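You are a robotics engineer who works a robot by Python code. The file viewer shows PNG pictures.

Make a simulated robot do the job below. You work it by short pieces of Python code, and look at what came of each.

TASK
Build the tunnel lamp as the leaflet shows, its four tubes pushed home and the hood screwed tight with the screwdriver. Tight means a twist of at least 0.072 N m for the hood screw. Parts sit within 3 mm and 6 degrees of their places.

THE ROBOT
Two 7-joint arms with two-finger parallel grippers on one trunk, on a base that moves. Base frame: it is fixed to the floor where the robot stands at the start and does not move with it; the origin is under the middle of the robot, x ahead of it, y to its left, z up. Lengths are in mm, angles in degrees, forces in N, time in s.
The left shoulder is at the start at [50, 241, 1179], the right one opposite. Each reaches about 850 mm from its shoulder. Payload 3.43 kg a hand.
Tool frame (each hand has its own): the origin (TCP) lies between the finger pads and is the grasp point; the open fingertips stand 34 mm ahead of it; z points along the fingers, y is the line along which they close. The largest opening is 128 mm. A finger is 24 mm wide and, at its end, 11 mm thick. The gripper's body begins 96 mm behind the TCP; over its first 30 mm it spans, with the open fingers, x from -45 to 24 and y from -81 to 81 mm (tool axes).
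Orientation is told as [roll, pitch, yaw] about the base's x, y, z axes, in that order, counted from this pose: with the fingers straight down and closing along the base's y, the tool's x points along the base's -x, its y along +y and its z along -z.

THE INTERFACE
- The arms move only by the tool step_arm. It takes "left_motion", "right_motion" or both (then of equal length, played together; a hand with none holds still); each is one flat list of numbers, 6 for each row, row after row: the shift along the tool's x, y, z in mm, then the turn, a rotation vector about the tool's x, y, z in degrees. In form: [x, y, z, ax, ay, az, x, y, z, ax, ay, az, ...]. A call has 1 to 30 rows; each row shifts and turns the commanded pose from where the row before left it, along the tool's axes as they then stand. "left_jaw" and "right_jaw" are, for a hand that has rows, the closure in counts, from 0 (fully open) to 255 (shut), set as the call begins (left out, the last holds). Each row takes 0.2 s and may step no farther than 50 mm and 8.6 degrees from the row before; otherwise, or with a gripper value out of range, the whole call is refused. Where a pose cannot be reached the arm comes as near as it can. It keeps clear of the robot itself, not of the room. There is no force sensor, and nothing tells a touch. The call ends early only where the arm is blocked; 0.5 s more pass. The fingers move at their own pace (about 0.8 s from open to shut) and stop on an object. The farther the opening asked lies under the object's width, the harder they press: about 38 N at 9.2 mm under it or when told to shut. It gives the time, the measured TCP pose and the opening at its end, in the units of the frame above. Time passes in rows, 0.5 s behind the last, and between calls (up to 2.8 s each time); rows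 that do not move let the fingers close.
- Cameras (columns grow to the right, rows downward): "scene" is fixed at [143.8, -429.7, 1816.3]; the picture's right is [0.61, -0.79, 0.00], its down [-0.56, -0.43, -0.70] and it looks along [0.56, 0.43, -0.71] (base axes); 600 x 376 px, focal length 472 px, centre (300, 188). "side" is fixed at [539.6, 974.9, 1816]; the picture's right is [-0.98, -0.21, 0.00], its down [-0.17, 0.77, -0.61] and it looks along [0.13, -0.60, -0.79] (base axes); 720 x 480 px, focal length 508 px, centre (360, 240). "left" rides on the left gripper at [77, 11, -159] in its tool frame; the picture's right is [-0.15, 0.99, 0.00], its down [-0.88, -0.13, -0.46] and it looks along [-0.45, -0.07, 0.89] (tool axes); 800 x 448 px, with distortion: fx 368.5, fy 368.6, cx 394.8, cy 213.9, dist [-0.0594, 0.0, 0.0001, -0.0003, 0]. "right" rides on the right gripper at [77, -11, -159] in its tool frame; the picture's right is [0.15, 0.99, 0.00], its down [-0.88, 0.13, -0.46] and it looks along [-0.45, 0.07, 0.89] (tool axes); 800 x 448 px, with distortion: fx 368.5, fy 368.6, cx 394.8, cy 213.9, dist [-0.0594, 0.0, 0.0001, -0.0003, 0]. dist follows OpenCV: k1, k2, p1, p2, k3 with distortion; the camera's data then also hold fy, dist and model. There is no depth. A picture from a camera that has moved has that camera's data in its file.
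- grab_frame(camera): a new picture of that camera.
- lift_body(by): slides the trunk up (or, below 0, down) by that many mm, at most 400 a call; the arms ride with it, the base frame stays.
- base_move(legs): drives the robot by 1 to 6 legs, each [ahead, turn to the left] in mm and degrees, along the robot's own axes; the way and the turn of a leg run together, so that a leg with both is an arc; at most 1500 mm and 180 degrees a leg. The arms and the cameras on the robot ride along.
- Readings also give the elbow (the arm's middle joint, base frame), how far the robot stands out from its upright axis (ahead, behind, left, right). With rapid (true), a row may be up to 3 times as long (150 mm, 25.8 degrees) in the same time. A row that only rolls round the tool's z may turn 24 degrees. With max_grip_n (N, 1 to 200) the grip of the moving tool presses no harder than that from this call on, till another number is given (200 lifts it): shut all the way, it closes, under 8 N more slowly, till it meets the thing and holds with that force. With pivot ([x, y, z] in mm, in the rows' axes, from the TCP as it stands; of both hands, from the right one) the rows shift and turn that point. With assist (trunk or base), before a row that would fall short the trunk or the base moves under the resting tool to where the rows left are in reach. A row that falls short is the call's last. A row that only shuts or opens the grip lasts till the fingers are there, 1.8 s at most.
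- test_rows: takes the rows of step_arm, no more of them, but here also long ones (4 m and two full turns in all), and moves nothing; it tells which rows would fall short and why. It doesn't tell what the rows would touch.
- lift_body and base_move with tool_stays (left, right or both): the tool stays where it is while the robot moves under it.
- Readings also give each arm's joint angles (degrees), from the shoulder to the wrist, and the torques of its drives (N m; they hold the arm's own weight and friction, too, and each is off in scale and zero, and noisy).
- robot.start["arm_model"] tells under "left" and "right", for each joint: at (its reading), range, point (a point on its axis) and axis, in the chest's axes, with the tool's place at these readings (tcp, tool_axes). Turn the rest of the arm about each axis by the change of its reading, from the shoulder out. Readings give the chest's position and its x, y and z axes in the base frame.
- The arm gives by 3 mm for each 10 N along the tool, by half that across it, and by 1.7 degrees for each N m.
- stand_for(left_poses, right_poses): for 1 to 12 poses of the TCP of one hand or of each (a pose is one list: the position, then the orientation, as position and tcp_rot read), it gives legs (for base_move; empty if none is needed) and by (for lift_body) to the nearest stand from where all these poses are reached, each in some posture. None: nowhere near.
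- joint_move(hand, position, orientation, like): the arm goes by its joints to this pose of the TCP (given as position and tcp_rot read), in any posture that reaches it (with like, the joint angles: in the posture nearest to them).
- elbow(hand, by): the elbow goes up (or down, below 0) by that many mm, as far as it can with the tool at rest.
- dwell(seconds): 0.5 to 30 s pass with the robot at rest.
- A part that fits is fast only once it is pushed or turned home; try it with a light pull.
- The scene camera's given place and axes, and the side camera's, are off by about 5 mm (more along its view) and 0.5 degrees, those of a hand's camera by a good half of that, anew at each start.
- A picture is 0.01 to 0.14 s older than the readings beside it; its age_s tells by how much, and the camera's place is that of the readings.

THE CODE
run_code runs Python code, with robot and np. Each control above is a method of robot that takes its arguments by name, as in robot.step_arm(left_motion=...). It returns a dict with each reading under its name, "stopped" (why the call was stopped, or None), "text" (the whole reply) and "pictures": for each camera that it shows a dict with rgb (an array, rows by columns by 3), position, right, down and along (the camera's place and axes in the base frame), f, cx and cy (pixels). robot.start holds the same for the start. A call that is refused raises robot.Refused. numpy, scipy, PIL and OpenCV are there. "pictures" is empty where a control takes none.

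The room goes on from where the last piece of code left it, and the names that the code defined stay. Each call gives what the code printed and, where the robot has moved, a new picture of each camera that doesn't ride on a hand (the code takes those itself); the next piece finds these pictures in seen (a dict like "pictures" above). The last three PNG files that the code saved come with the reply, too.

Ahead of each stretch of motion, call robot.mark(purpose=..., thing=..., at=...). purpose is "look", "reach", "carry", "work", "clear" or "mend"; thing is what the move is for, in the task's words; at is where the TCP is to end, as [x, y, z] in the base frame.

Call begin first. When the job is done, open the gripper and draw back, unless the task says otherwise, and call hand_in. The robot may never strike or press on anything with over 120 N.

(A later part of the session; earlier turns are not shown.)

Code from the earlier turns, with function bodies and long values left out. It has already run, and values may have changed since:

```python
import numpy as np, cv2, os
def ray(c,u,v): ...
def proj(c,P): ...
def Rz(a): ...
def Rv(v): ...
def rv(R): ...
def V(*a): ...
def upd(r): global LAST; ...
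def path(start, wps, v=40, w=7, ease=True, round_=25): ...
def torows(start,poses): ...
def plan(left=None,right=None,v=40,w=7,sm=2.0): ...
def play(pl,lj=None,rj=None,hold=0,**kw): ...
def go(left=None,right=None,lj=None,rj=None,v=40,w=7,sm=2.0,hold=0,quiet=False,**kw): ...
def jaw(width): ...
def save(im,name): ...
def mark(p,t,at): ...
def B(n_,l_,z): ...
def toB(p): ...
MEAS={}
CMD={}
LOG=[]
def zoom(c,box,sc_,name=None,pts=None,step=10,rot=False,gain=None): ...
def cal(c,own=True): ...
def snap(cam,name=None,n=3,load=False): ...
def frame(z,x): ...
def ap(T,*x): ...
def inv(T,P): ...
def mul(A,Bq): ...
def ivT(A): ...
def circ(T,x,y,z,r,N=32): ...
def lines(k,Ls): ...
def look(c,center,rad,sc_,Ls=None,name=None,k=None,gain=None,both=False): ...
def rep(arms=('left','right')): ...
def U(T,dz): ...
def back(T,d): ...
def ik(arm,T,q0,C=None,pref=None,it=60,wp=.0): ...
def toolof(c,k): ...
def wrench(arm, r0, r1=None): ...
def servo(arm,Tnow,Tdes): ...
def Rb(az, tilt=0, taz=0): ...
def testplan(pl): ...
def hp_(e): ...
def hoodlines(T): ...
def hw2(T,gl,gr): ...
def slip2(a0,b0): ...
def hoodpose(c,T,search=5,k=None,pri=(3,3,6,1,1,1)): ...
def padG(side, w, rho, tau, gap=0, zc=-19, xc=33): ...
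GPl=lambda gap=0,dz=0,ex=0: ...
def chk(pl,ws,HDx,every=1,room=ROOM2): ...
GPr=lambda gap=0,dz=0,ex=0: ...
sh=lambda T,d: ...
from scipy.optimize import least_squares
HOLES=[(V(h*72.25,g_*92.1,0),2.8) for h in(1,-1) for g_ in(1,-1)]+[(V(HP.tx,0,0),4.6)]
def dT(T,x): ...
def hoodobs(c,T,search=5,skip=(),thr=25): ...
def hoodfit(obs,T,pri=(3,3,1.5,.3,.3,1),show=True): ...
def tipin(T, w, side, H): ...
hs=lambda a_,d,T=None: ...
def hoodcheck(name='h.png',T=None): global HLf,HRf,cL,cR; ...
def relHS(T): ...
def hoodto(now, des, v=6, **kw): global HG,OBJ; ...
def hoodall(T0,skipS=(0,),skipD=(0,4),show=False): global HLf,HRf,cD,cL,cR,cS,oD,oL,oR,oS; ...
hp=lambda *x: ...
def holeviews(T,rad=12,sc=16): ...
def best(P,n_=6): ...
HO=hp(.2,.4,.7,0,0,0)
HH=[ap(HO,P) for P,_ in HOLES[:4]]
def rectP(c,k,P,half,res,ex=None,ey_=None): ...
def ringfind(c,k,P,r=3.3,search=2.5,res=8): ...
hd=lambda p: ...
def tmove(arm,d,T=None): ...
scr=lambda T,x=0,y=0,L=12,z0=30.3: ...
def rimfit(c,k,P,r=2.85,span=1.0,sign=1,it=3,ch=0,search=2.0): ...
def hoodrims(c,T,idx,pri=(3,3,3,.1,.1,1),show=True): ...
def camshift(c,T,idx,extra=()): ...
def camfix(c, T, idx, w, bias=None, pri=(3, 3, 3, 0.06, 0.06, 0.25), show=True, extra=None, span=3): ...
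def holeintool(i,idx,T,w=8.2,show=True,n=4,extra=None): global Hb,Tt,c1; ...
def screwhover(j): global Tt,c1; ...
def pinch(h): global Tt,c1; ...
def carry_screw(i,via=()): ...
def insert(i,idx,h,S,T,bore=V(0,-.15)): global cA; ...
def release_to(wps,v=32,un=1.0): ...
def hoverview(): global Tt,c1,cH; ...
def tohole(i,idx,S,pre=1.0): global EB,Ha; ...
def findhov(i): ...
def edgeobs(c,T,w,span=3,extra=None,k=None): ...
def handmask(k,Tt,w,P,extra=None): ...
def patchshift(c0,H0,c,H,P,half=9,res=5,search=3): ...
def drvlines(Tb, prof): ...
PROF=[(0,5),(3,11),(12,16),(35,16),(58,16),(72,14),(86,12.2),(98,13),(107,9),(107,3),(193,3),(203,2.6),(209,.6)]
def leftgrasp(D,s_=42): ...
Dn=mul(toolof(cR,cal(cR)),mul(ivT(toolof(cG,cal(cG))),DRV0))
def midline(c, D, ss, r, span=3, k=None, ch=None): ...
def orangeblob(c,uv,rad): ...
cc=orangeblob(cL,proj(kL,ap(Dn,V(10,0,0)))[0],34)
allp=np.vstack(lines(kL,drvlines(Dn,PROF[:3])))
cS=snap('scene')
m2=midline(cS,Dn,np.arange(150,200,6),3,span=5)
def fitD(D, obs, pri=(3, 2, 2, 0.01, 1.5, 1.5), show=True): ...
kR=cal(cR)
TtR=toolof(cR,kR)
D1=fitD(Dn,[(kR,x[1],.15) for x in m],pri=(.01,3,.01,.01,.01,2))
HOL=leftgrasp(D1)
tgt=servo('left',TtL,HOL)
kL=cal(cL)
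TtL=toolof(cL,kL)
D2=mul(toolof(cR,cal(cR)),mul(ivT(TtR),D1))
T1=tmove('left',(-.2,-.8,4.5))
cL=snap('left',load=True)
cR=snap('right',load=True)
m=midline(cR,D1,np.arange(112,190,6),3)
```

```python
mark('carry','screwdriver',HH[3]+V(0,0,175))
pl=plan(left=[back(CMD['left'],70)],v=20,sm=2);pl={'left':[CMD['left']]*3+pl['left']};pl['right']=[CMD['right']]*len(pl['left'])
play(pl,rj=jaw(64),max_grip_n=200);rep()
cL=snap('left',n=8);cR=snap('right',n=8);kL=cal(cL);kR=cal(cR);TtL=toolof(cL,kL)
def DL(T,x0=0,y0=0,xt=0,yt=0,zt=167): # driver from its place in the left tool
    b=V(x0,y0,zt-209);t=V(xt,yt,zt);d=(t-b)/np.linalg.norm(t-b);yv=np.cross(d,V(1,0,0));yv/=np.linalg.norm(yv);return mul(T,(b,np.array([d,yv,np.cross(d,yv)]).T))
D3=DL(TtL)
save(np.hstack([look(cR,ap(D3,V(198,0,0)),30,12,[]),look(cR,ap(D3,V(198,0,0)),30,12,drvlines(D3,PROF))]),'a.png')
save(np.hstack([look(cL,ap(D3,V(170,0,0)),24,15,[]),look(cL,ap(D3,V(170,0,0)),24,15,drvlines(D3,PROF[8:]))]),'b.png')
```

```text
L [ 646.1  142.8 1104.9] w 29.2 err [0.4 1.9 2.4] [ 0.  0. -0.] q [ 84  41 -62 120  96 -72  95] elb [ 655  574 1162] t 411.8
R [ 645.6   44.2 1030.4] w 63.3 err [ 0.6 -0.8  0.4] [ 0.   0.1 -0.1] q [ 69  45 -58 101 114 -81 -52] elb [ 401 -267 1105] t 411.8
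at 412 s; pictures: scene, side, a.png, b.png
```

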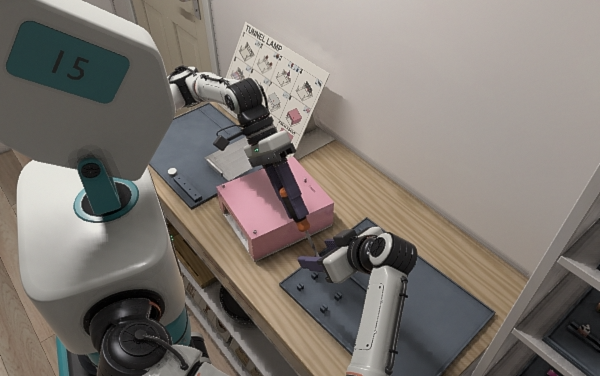

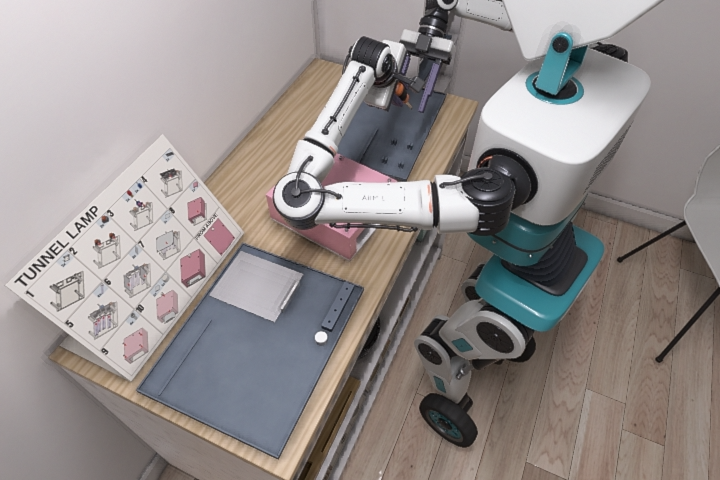

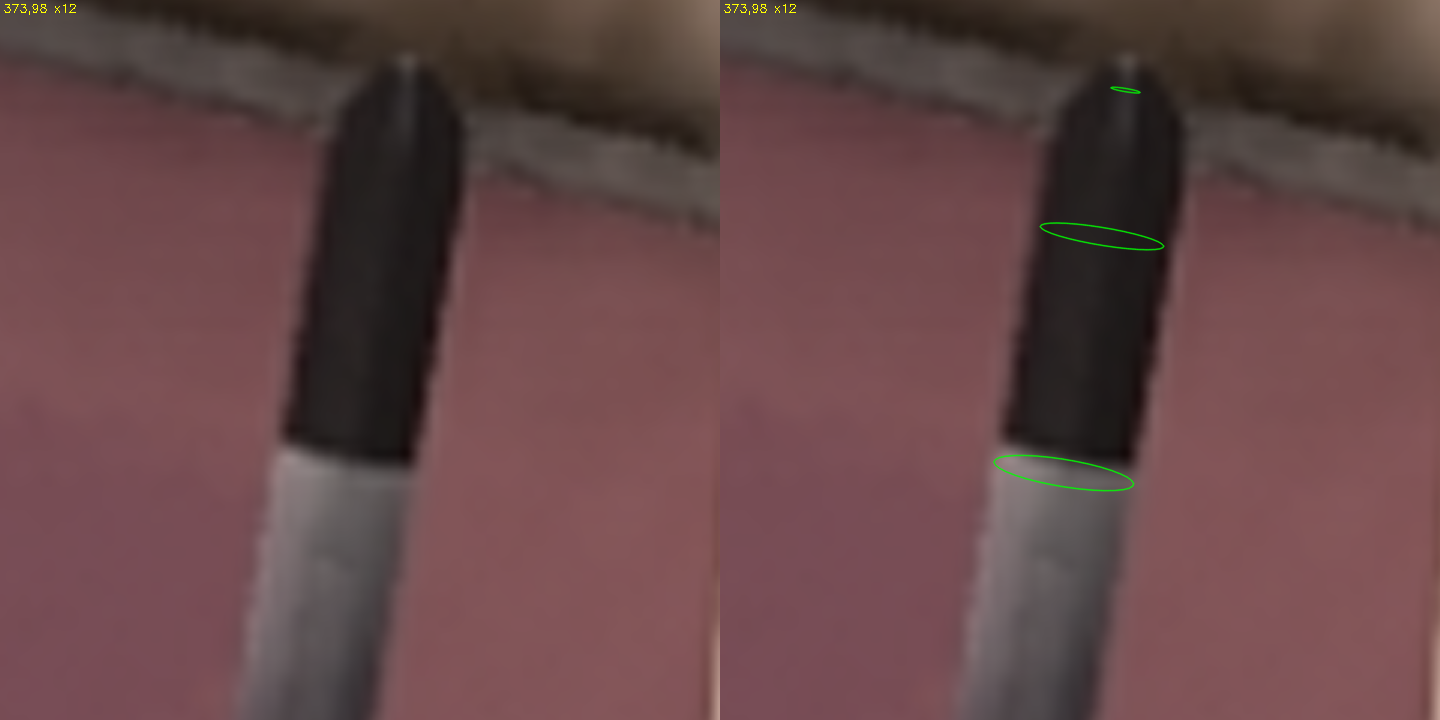

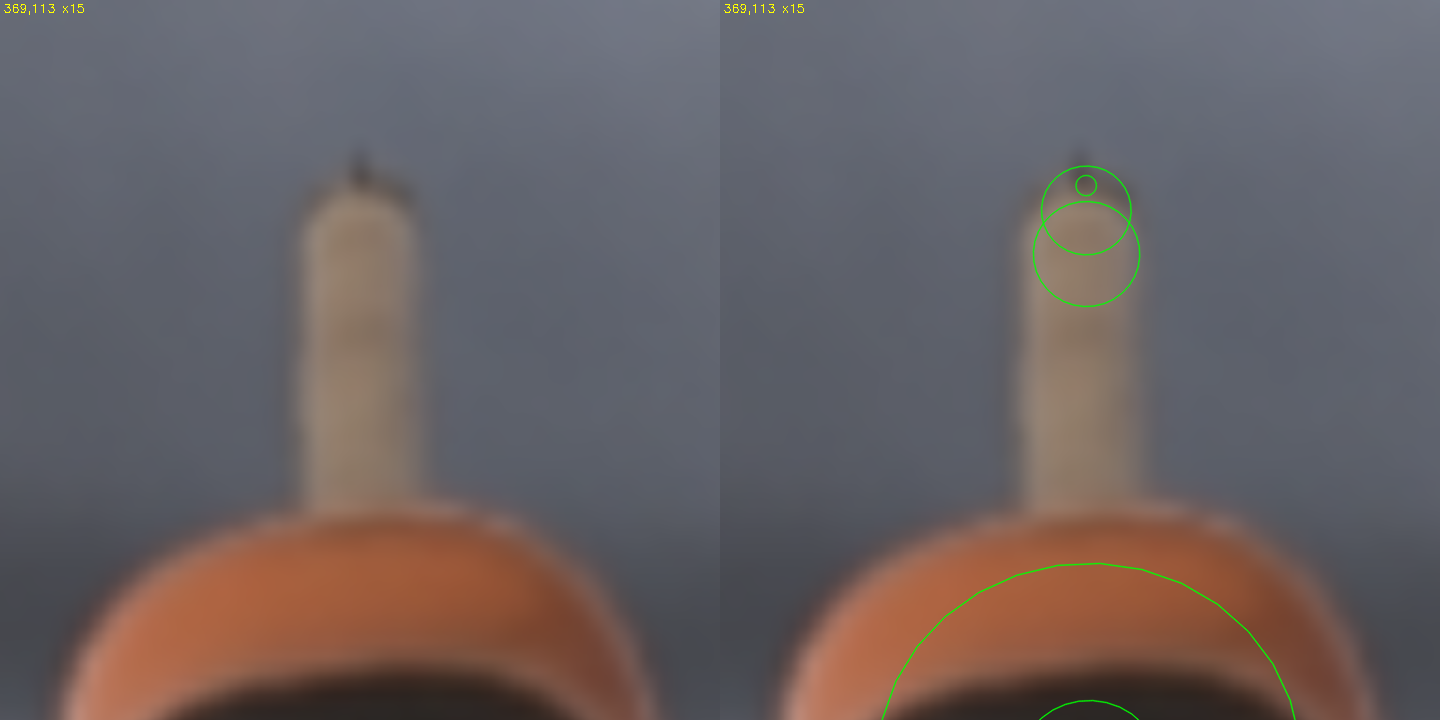

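```python
TIP=V(.4,-.3,168.4)
def rollrows(total,step=22.5):
    n_=int(np.ceil(abs(total)/step));return [[0,0,0,0,0,total/n_]]*n_
def testscrew(i,az0,stroke,dz=0):
    Ts=[back(CMD['left'],20),(HH[i]+V(0,0,215+dz),Rb(180)),(HH[i]+V(0,0,174+dz),Rb(180))]
    rows=[list(r_) for r_ in torows(CMD['left'],Ts)]+[[0,0,0,0,0,180-az0]]+rollrows(stroke,15)
    t=robot.test_rows(left_motion=[float(x) for r_ in rows for x in r_])['text'];print(i,az0,dz,t[:260])
q=V(*LAST['left_joint angles'])
for i in range(4):
    for dz in(0,-50):
        q_=q
        f,L=path(CMD['left'],[(HH[i]+V(0,0,174+dz),Rb(180))])
        for s in np.linspace(0,L,int(L)+2): q_,e,el=ik('left',f(s),q_)
        print(i,dz,q_.round(),el.round())
print(LAST['chest_position'] if 'chest_position' in LAST else [k_ for k_ in LAST if 'chest' in k_])
```

```text
0 0 [  98.   53.  -72.   93.   97. -114.   58.] [ 619.  632. 1212.]
0 -50 [  91.   55.  -72.   97.   93. -109.   58.] [ 614.  642. 1188.]
1 0 [ 101.   26.  -76.   84.   98. -109.   76.] [ 667.  499. 1236.]
1 -50 [  96.   28.  -79.   89.   95. -104.   77.] [ 669.  508. 1211.]
2 0 [  99.   68.  -66.  125.  113. -114.   78.] [ 563.  694. 1207.]
2 -50 [  89.   71.  -65.  130.  106. -109.   76.] [ 554.  703. 1185.]
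3 0 [ 102.   32.  -72.  116.  111. -107.  103.] [ 660.  532. 1240.]
3 -50 [  96.   34.  -75.  120.  104. -103.  104.] [ 662.  539. 1214.]
['chest position', 'chest axes']
at 412 s; pictures: none, as the robot has not moved
```

```python
def testscrew(i,az0,stroke,dz=0):
    Ts=[back(CMD['left'],20),(HH[i]+V(0,0,215+dz),Rb(180)),(HH[i]+V(0,0,174+dz),Rb(180))]
    rows=np.array(torows(CMD['left'],Ts)).reshape(-1,6).tolist()+[[0,0,0,0,0,180-az0]]+rollrows(stroke,15)
    t=robot.test_rows(left_motion=[float(x) for r_ in rows for x in r_])['text'];print(i,az0,dz,t[:330])
for i,az0 in((3,235),(1,262),(0,280),(2,260)):
    for dz in(0,-50): testscrew(i,az0,315,dz)
print(LAST['chest position'])
```

```text
3 235 0 every row is in reach
3 235 -50 every row is in reach
1 262 0 every row is in reach
1 262 -50 every row is in reach
0 280 0 every row is in reach
0 280 -50 every row is in reach
2 260 0 every row is in reach
2 260 -50 every row is in reach
[299.5, 175.9, 1178.1]
at 412 s; pictures: scene, side
```

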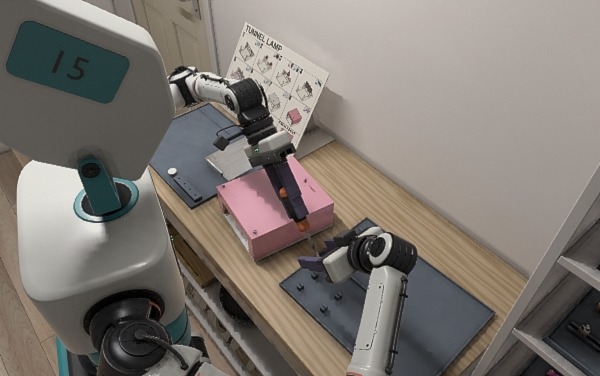

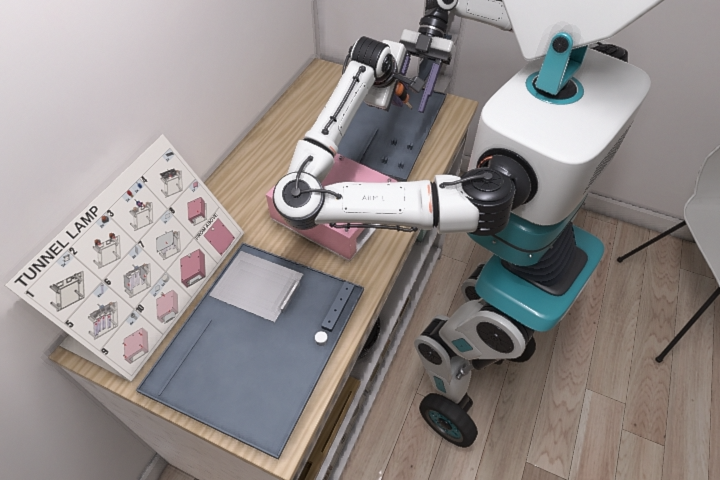

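```python
ch0=V(*LAST['chest position']);M0={a_:MEAS[a_] for a_ in MEAS}
r=robot.lift_body(by=50);upd(r);dz=V(*LAST['chest position'])-ch0;print(dz)
for a_ in CMD: CMD[a_]=(CMD[a_][0]+V(0,0,dz[2]),CMD[a_][1])
TRUNK=dz[2];rep()
ZT=8.2   # screw top over the hood while it stands on its thread
hov=lambda i,az,h_:(HH[i]+V(0,0,ZT+TIP[2]+h_),Rb(az))
wps=[(B(632,200,1165),Rb(180,22,-90)),hov(3,180,38),(hov(3,180,12)[0],Rb(180),12)]
pl=plan(left=wps,v=26,w=5.5)
for T in pl['left'][::2]: print(toB(ap(T,TIP)).round(),inv(CMD['right'],ap(T,TIP)).round())
testplan(pl)
```

```text
[ 1.7 -2.3 51.2]
L [ 647.4  143.3 1153.4] w 29.2 err [ 1.7  2.4 -0.3] [ 0.   0.1 -0. ] q [ 84  41 -63 120  95 -71  95] elb [ 652  575 1214] t 413.0
R [ 645.8   44.8 1079. ] w 63.3 err [ 0.8 -0.2 -2.2] [-0.2  0.1 -0.2] q [ 69  45 -59 101 114 -81 -52] elb [ 398 -268 1160] t 413.0
[ 643.   36. 1026.] [45.  2. 33.]
[ 637.   87. 1015.] [17.  8. 77.]
[ 630.  146. 1004.] [-17.  15. 126.]
[620. 202. 985.] [-43.  25. 179.]
[613. 247. 969.] [-63.  32. 222.]
[612. 251. 949.] [-52.  33. 239.]
every row is in reach
at 413 s; pictures: scene, side
```

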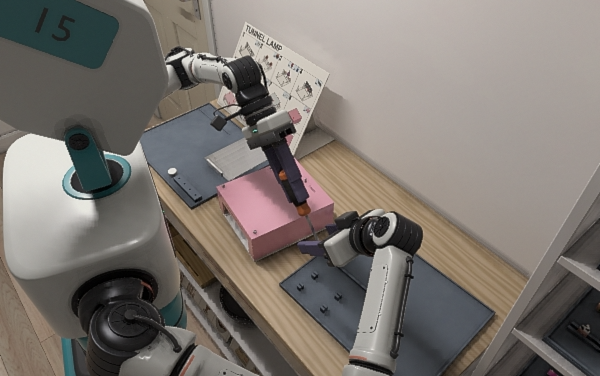

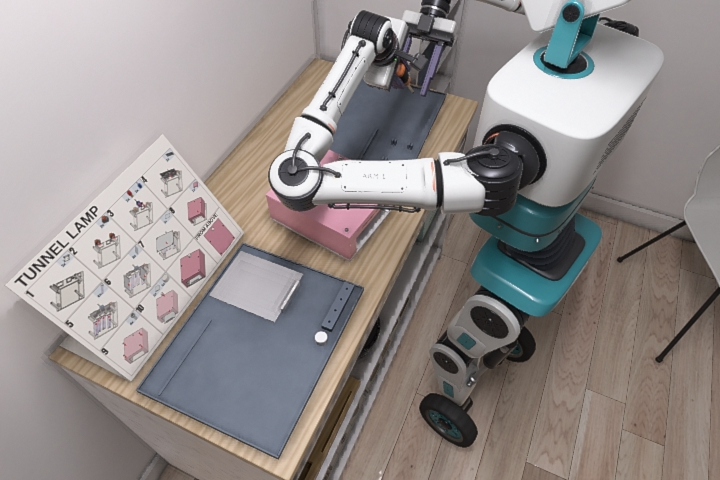

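```python
TRUNK=48.6
CMD['right']=U(CMD['right'],-2.6);CMD['left']=sh(CMD['left'],B(.8,2,-.8))
go(left=wps,v=26,w=5.5)
dmask=lambda X:((np.hypot(X[:,0],X[:,1])<20)&(X[:,2]>-45)&(X[:,2]<68))|((np.hypot(X[:,0],X[:,1])<4.5)&(X[:,2]>60)&(X[:,2]<170))
c1=snap('left',n=6);k=cal(c1);Tt=toolof(c1,k);cR=snap('right')
Hb=HO
for _ in range(3): Hb,eb=camfix(c1,Hb,(),29.2,show=_==2,extra=dmask)
print(relHS(Hb),'hole in tool',inv(Tt,ap(Hb,HOLES[3][0])).round(2))
heads=lambda H,zs=(ZT,)*4:[circ(H,*HOLES[i][0][:2],z_,r_) for i in range(4) for z_,r_ in((zs[i],3.3),(zs[i]-3.7,4.5))]
zoom(c1,(150,0,750,330),2.2,'h.png',pts=lines(k,hoodlines(Hb)[:-5]))
save(np.hstack([look(c1,ap(Hb,HOLES[3][0]+V(0,0,ZT)),14,20,[]),look(c1,ap(Hb,HOLES[3][0]+V(0,0,ZT)),14,20,heads(Hb)+[circ(Tt,*TIP,.5)]),look(cR,ap(Hb,HOLES[3][0]+V(0,0,ZT+5)),20,14,heads(Hb)+[circ(Tt,*TIP,.5)])]),'a.png')
```

```text
L [ 613.   249.8 1117.2] w 29.2 err [ 0.4 -1.4  2.4] [-0.3  0.1  0. ] q [ 101   34  -77  119  108 -102  103] elb [ 660  539 1288] t 415.9
dx [-0.02  0.03  0.05  0.03  0.03  0.04] [] {'L': (14, 0.0, 0.66), 'R': (7, 0.17, 0.18), 'B': (4, -0.19, 0.03), 'F': (14, -0.06, 0.08)}
[ 0.38 -0.16  0.01  0.1   0.12  0.22] hole in tool [ -1.08   0.65 191.26]
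at 416 s; pictures: scene, side, h.png, a.png
```

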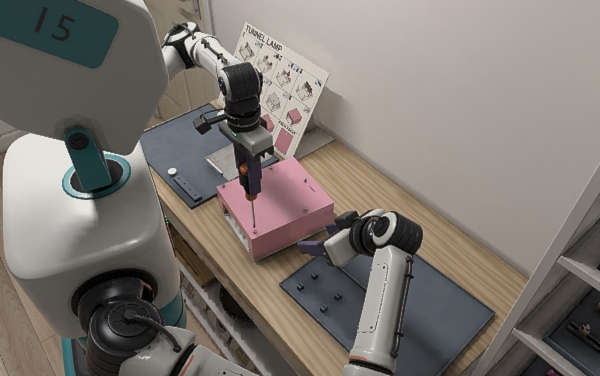

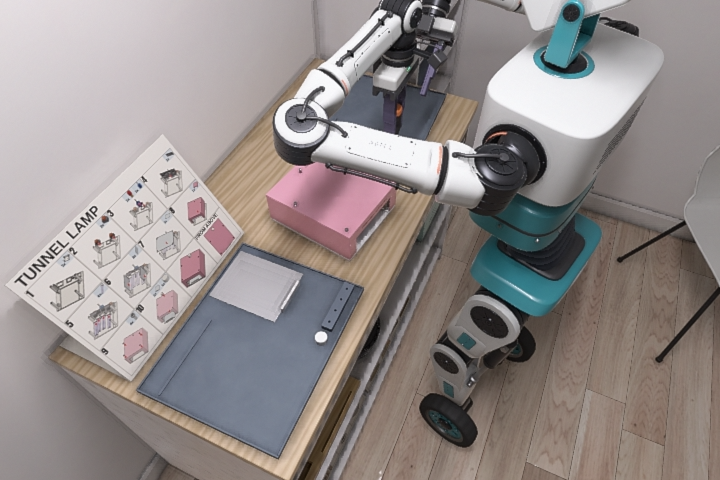

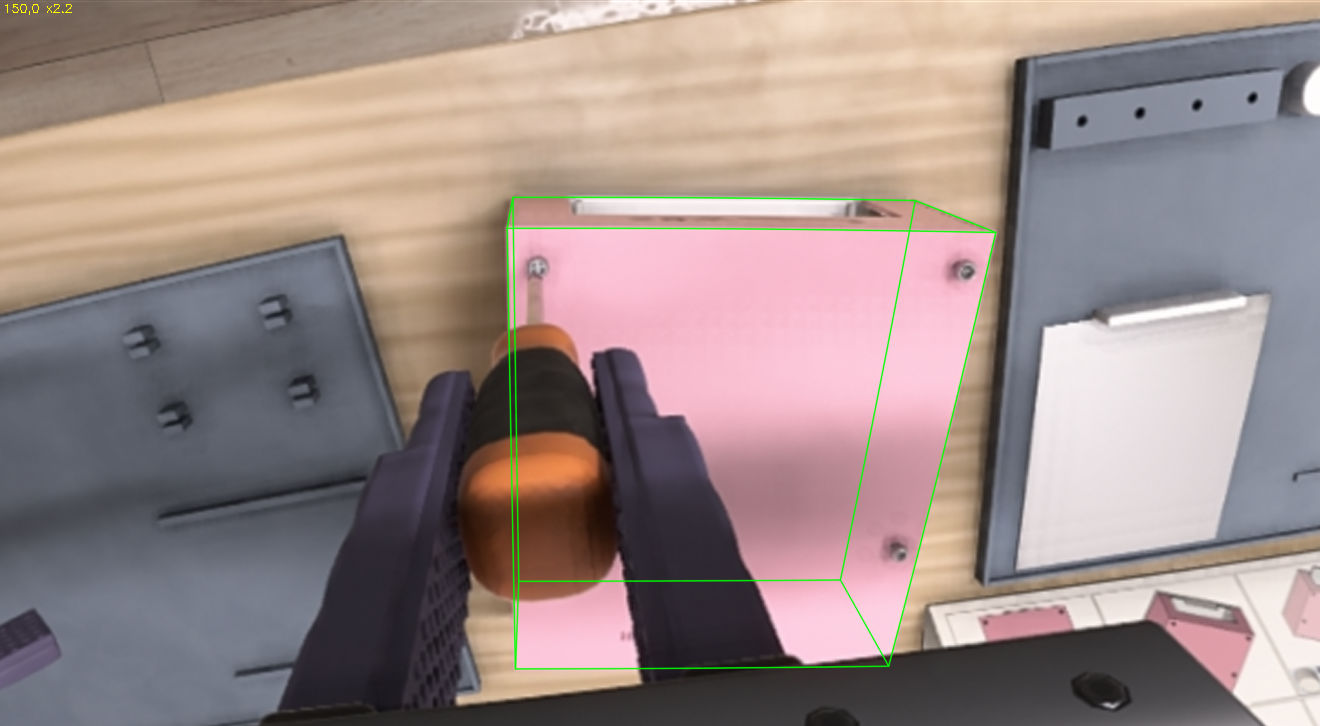

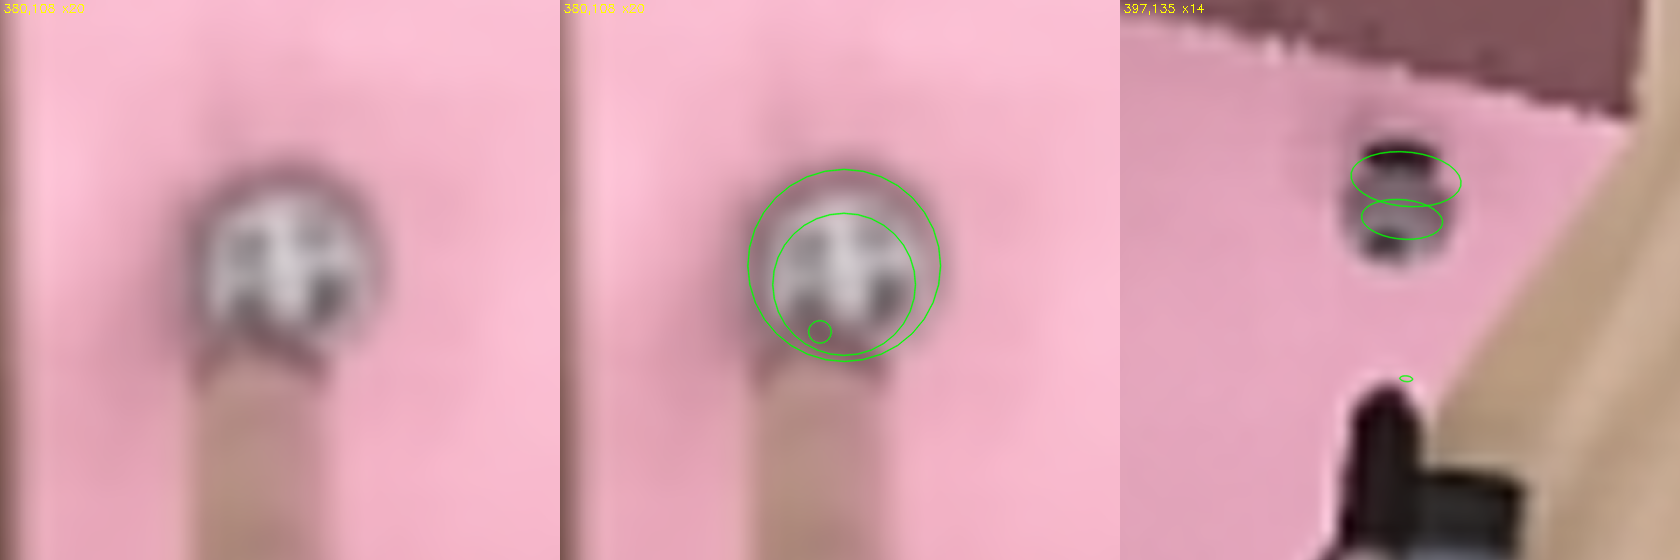

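```python
ZS={i:ZT for i in range(4)};BORE={3:V(0,0,0),1:V(0,0,0),0:V(0,0,0),2:V(0,0,0)}
def drvview(i,name='a.png',n=4,right=True):
    global c1,Tt,Hb,cR
    c1=snap('left',n=n);k=cal(c1);Tt=toolof(c1,k)
    for _ in range(3): Hb,eb=camfix(c1,HO if _==0 else Hb,(),29.2,show=False,extra=dmask,span=4 if _==0 else 2)
    P=ap(Hb,HOLES[i][0]+BORE[i]);h=inv(Tt,P)-TIP;print('hole from tip',h.round(2),'tilt',rv(Tt[1].T@frame(V(0,0,-1),Tt[1][:,0])).round(2)[:2])
    if name:
        Ls=heads(Hb,[ZS[j] for j in range(4)])+[circ(Tt,*TIP,.5)];ims=[look(c1,P+V(0,0,ZS[i]),12,20,[]),look(c1,P+V(0,0,ZS[i]),12,20,Ls)]
        if right: cR=snap('right',n=n);ims+=[look(cR,HH[i]+V(0,0,8),16,15,[])]
        save(np.hstack(ims),name)
    return h
mark('work','hood screw',HH[3]+V(0,0,174))
go(left=[tmove('left',(-1.5,.95,5)),tmove('left',(-1.5,.95,12.3))],v=7,sm=2)
h=drvview(3)
```

```text
L [ 613.6  251.  1103.3] w 29.2 err [-0.5 -1.1  0.8] [-0.3  0.2 -0.1] q [ 100   34  -78  120  106 -100  103] elb [ 661  545 1278] t 417.0
hole from tip [-0.31 -0.36  8.87] tilt [-0.18 -0.14]
at 417 s; pictures: scene, side, a.png
```

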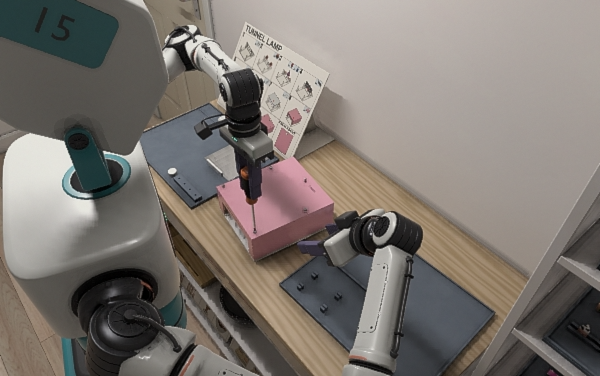

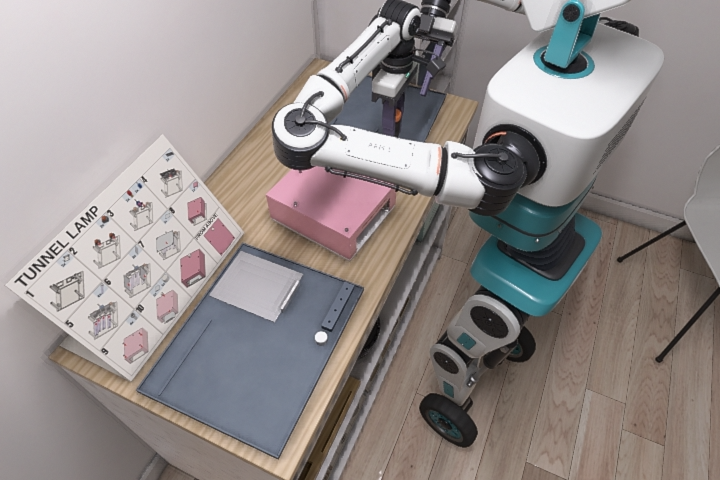

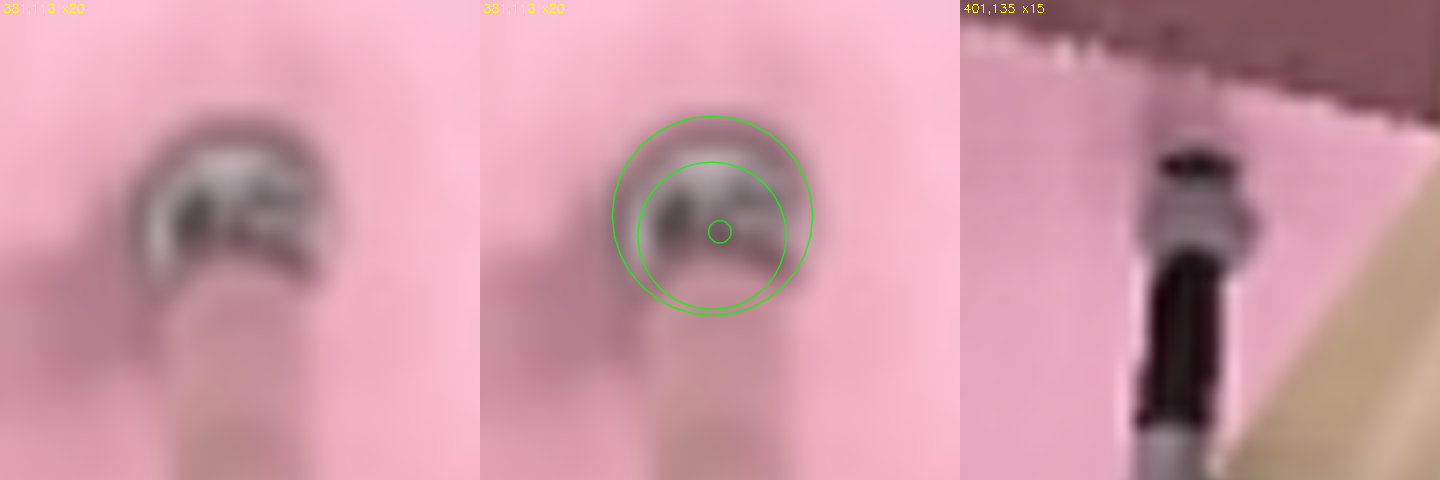

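```python
rr=[robot.grab_frame(camera='left') for _ in range(6)]
print([k_ for k_ in rr[0] if 'torque' in k_]);print(np.array([x.get('left_joint torques',[0]) for x in rr]))
r0=LAST;rU=LAST
play({'left':[tmove('left',(0,-.3,1.5)),tmove('left',(0,-.3,3.5)),tmove('left',(0,-.3,5.6))]});print(wrench('left',r0),LAST['left_joint torques'],r0['left_joint torques'])
h=drvview(3)
```

```text
[]
[[0]
 [0]
 [0]
 [0]
 [0]
 [0]]
[-0.8   2.    6.3  -0.37 -0.08  0.04] [8.8, -0.3, 3.82, -1.76, -0.11, 0.03, -0.04] [10.85, 0.91, 5.57, -1.78, 0.0, 0.01, 0.0]
hole from tip [-0.61 -0.07  6.29] tilt [-0.12 -0.11]
at 418 s; pictures: scene, side, a.png
```

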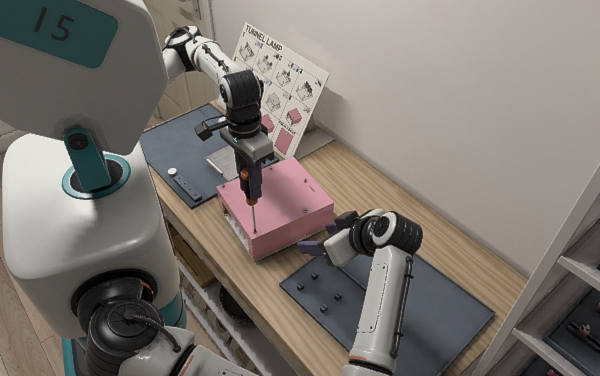

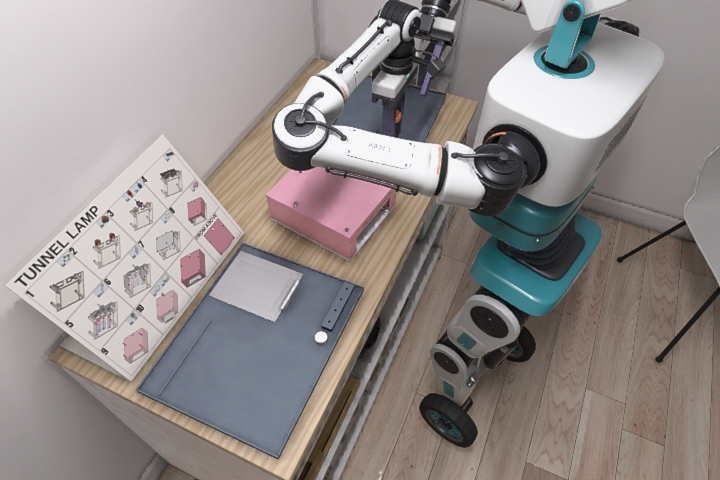

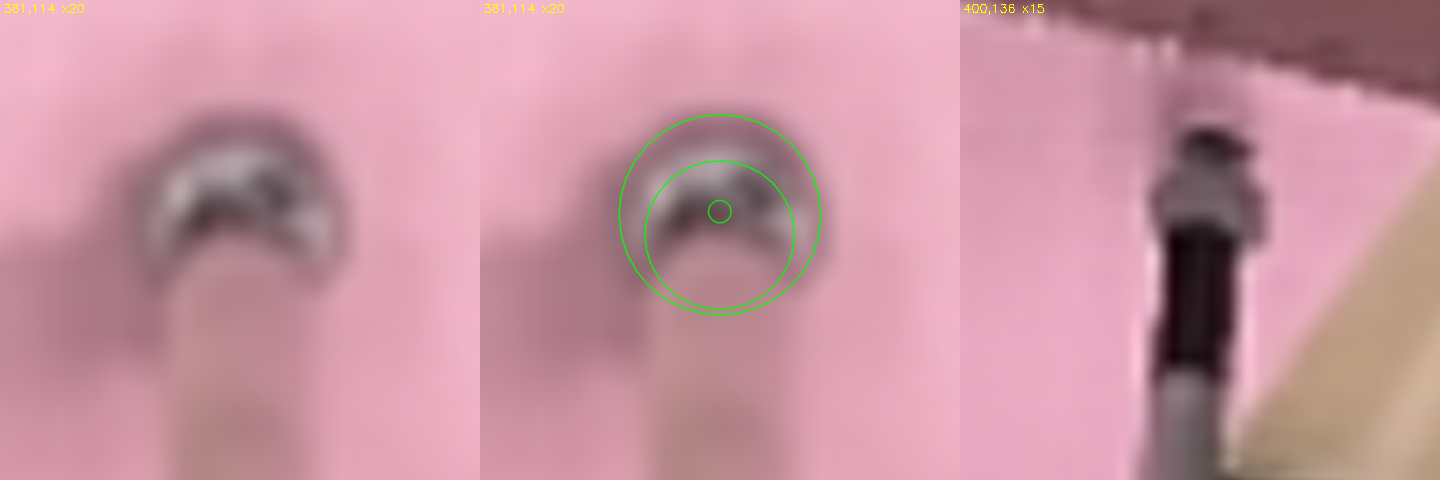

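```python
L7=[(x['left_joint angles'][6],x['left_joint torques'][6],x['clock']) for x in LOG if isinstance(x,dict) and 'left_joint torques' in x]
a=np.array(L7[-70:]);print(len(L7),a[:,1].mean().round(3),a[:,1].std().round(3));print(a[-45:,1])
def roll(total,step=22.5,dz=0,**kw):
    n_=int(np.ceil(abs(total)/step-1e-9));T=CMD['left'];ps=[(T[0]+T[1][:,2]*dz*(j+1)/n_,T[1]@Rz(total*(j+1)/n_)) for j in range(n_)];return ps
print(np.array(torows(CMD['left'],roll(45))).round(3))
try: print(robot.test_rows(left_motion=[0,0,0.05,0,0,22.5])['text'])
except Exception as e: print(e)
```

```text
206 0.01 0.044
[-0.06 -0.04  0.03 -0.02 -0.04 -0.03  0.04  0.    0.03 -0.03 -0.01  0.03  0.04 -0.04  0.03  0.03  0.09 -0.03  0.04 -0.05  0.04 -0.07  0.02 -0.03  0.04 -0.05  0.02  0.03
 -0.01  0.    0.04  0.03 -0.01 -0.02  0.03  0.   -0.02 -0.04  0.05  0.   -0.02 -0.03 -0.01  0.   -0.04]
[[ 0.   0.   0.   0.   0.  22.5]
 [ 0.   0.   0.   0.   0.  22.5]]
every row is in reach
at 418 s; pictures: scene, side
```

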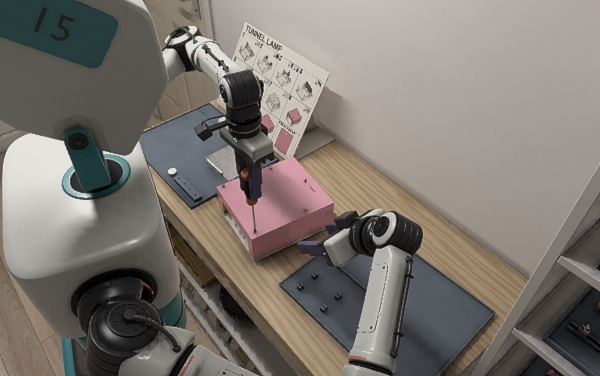

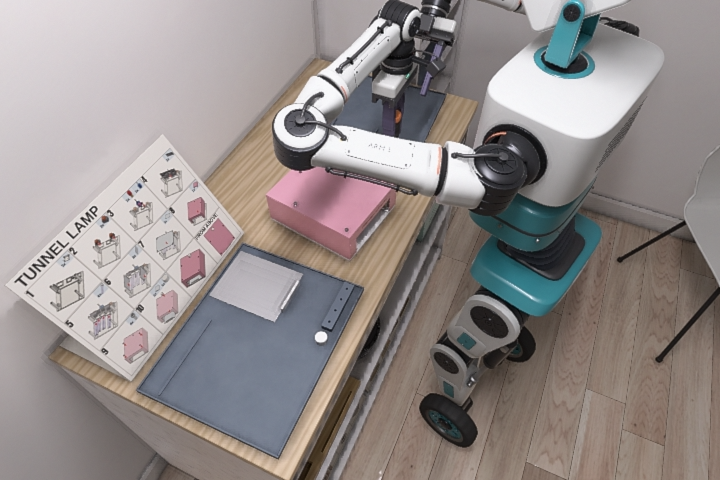

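```python
cR0=cR
play({'left':roll(225)});rep(('left',));print(wrench('left',r0),LAST['left_joint torques'])
h=drvview(3)
k=cal(c1);zoom(c1,(150,0,750,330),1.8,'h.png',pts=lines(k,hoodlines(Hb)[:-5]))
save(np.hstack([look(cR0,HH[3]+V(0,0,8),16,18,[]),look(cR,HH[3]+V(0,0,8),16,18,[])]),'b.png')
```

```text
L [ 613.5  250.8 1100.5] w 29.2 err [-0.6 -1.1  3.5] [-0.1 -0.   0.2] q [ 100   35  -79  120  106 -100 -122] elb [ 661  544 1280] t 420.3
[-1.1   1.1   5.8  -0.09  0.11  0.04] [9.5, 0.5, 4.11, -1.59, -0.4, 0.09, -0.04]
hole from tip [-0.88 -0.03  5.95] tilt [ 0.16 -0.08]
at 420 s; pictures: scene, side, a.png, h.png, b.png
```

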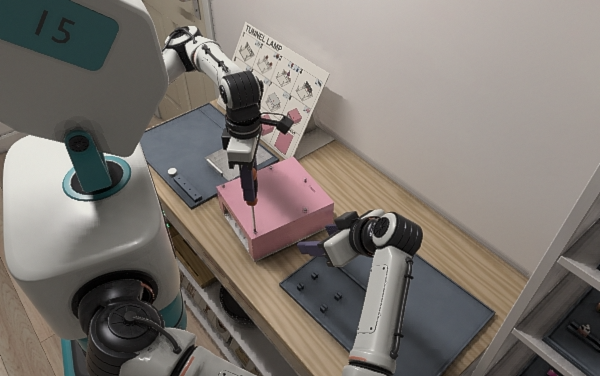

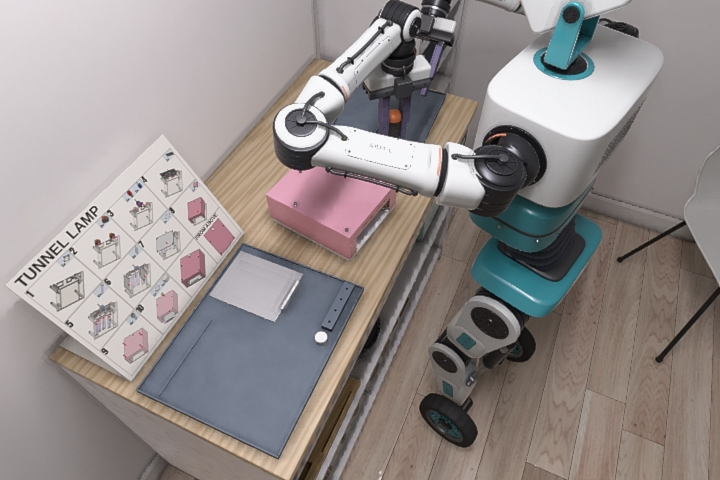

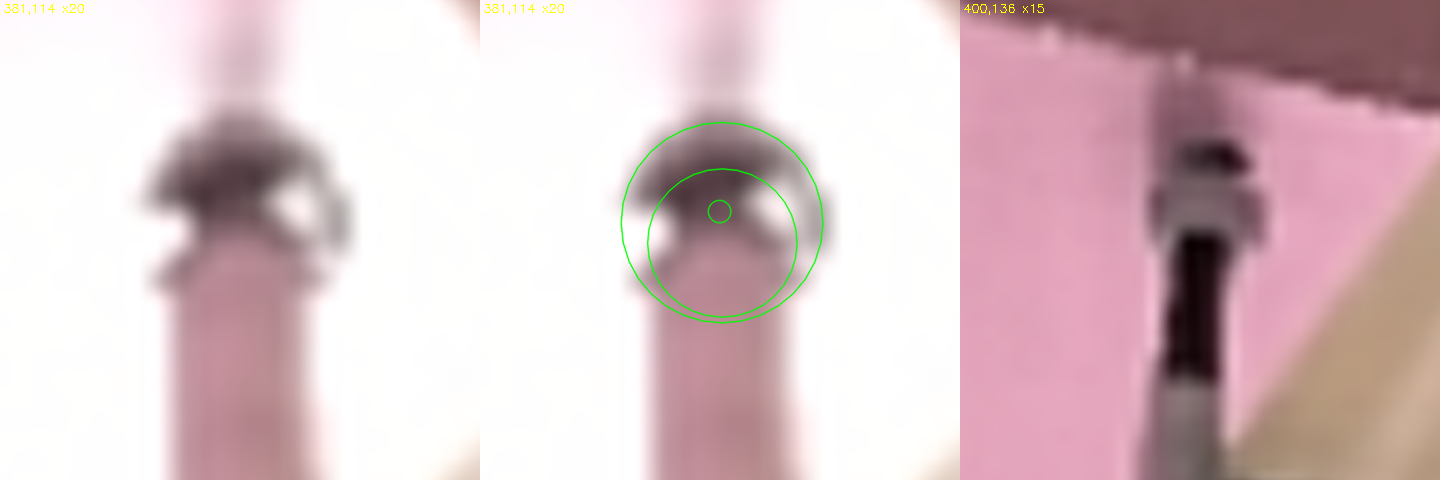

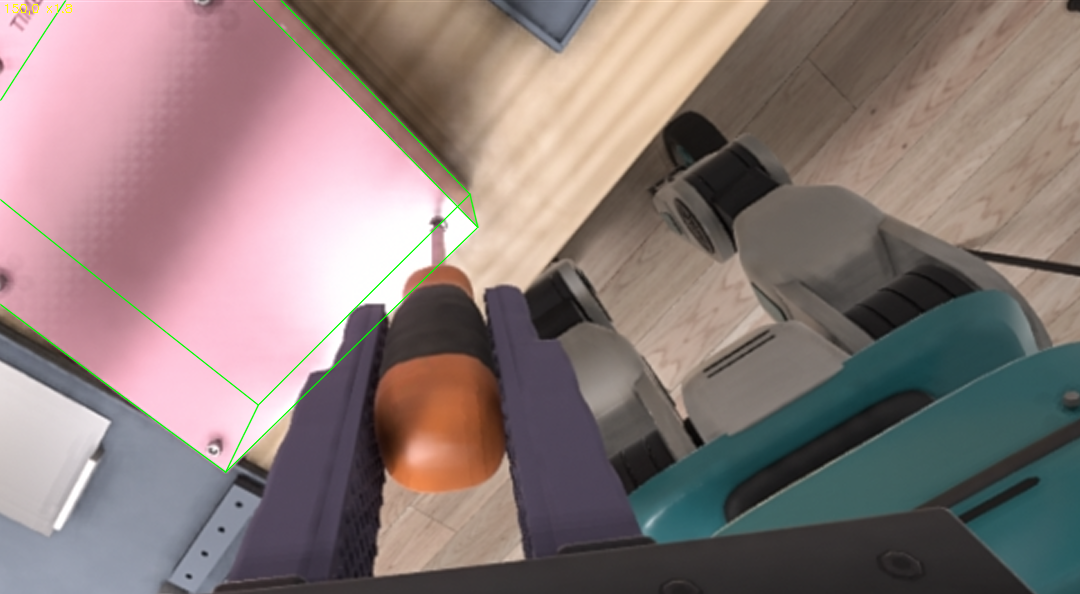

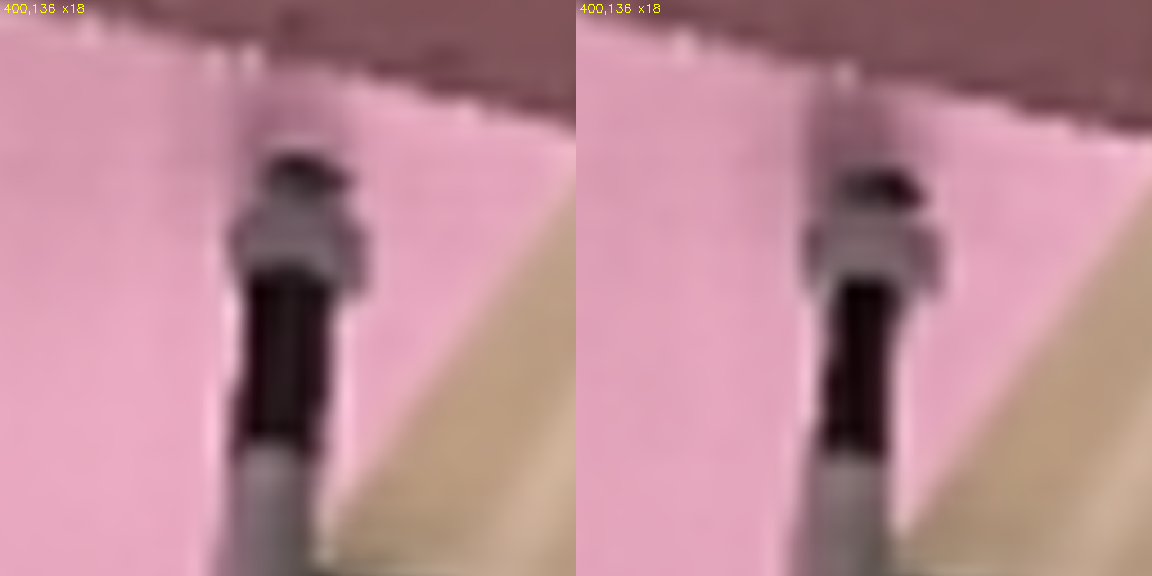

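```python
def seq(*parts):
    # parts: ('z',[steps]) along the tool, or ('r',degrees) round it
    T=CMD['left'];ps=[]
    for kind,v_ in parts:
        if kind=='z':
            for d in v_: T=(T[0]+T[1][:,2]*d,T[1]);ps.append(T)
        elif kind=='t': T=(T[0]+T[1]@V(*v_),T[1]);ps.append(T)
        else:
            n_=int(np.ceil(abs(v_)/23.9))
            for j in range(n_): T=(T[0],T[1]@Rz(v_/n_));ps.append(T)
    return {'left':ps}
play(seq(('z',[-4.5,-3]),('r',-270)));rep(('left',));print(wrench('left',r0),LAST['left_joint torques'])
h=drvview(3)
```

```text
L [ 614.5  252.  1105.4] w 29.2 err [0.4 0.2 1. ] [-0.1 -0.1 -0.3] q [ 128   33 -108  120  119  -79  138] elb [ 613  545 1393] t 423.5
[-3.4   1.6   0.3  -0.29 -0.73  0.04] [9.65, 0.76, 5.22, -3.18, -0.01, 0.02, -0.05]
hole from tip [-0.11  0.52 10.94] tilt [-0.04  0.06]
at 423 s; pictures: scene, side, a.png
```

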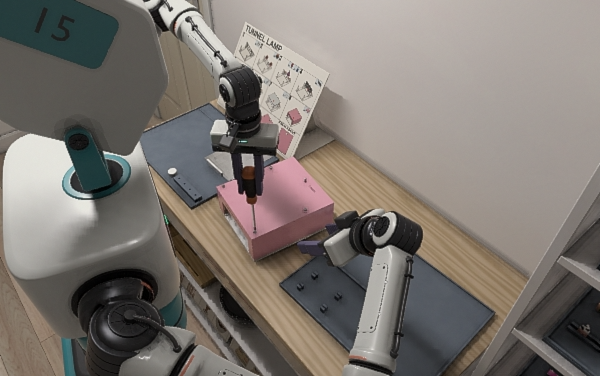

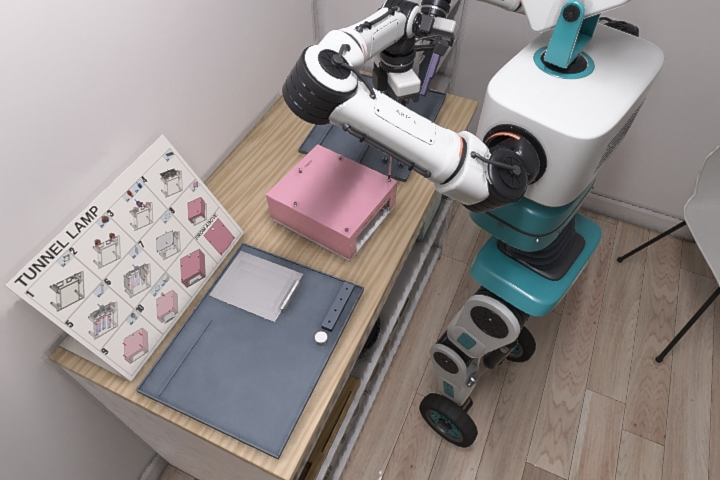

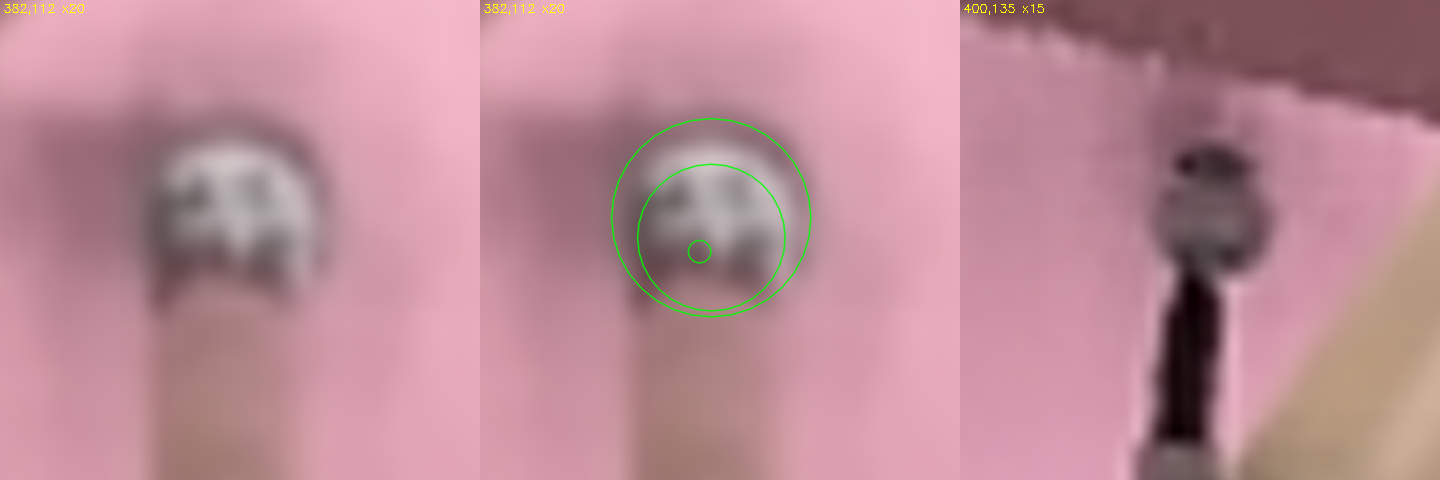

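```python
rU=LAST;DEP={3:[]}
def state(i,name=None):
    f=wrench('left',rU);h=drvview(i,name=name,right=name is not None);DEP.setdefault(i,[]).append(round(float(h[2]),2))
    print('   Fz',f[2],'t7',LAST['left_joint torques'][6],'q7',round(LAST['left_joint angles'][6]),'elbow z',round(LAST['left_elbow'][2]),'roll lag',round(float(rv(CMD['left'][1].T@MEAS['left'][1])[2]),2),'z err',round(float((MEAS['left'][0]-CMD['left'][0])[2]),1));return h,f
play(seq(('t',(0,.3,4.5)),('z',[3.5]),('r',270)));state(3)
play(seq(('z',[-4.5,-3]),('r',-270),('z',[4.5,3.5]),('r',270)));state(3,'a.png')
```

```text
hole from tip [-0.91  0.04  4.99] tilt [0.31 0.19]
   Fz 5.9 t7 -0.05 q7 -123 elbow z 1283 roll lag -0.1 z err 2.2
hole from tip [-0.95 -0.03  4.97] tilt [ 0.44 -0.15]
   Fz 4.2 t7 -0.05 q7 -123 elbow z 1284 roll lag 0.3 z err 3.0
at 433 s; pictures: scene, side, a.png
```

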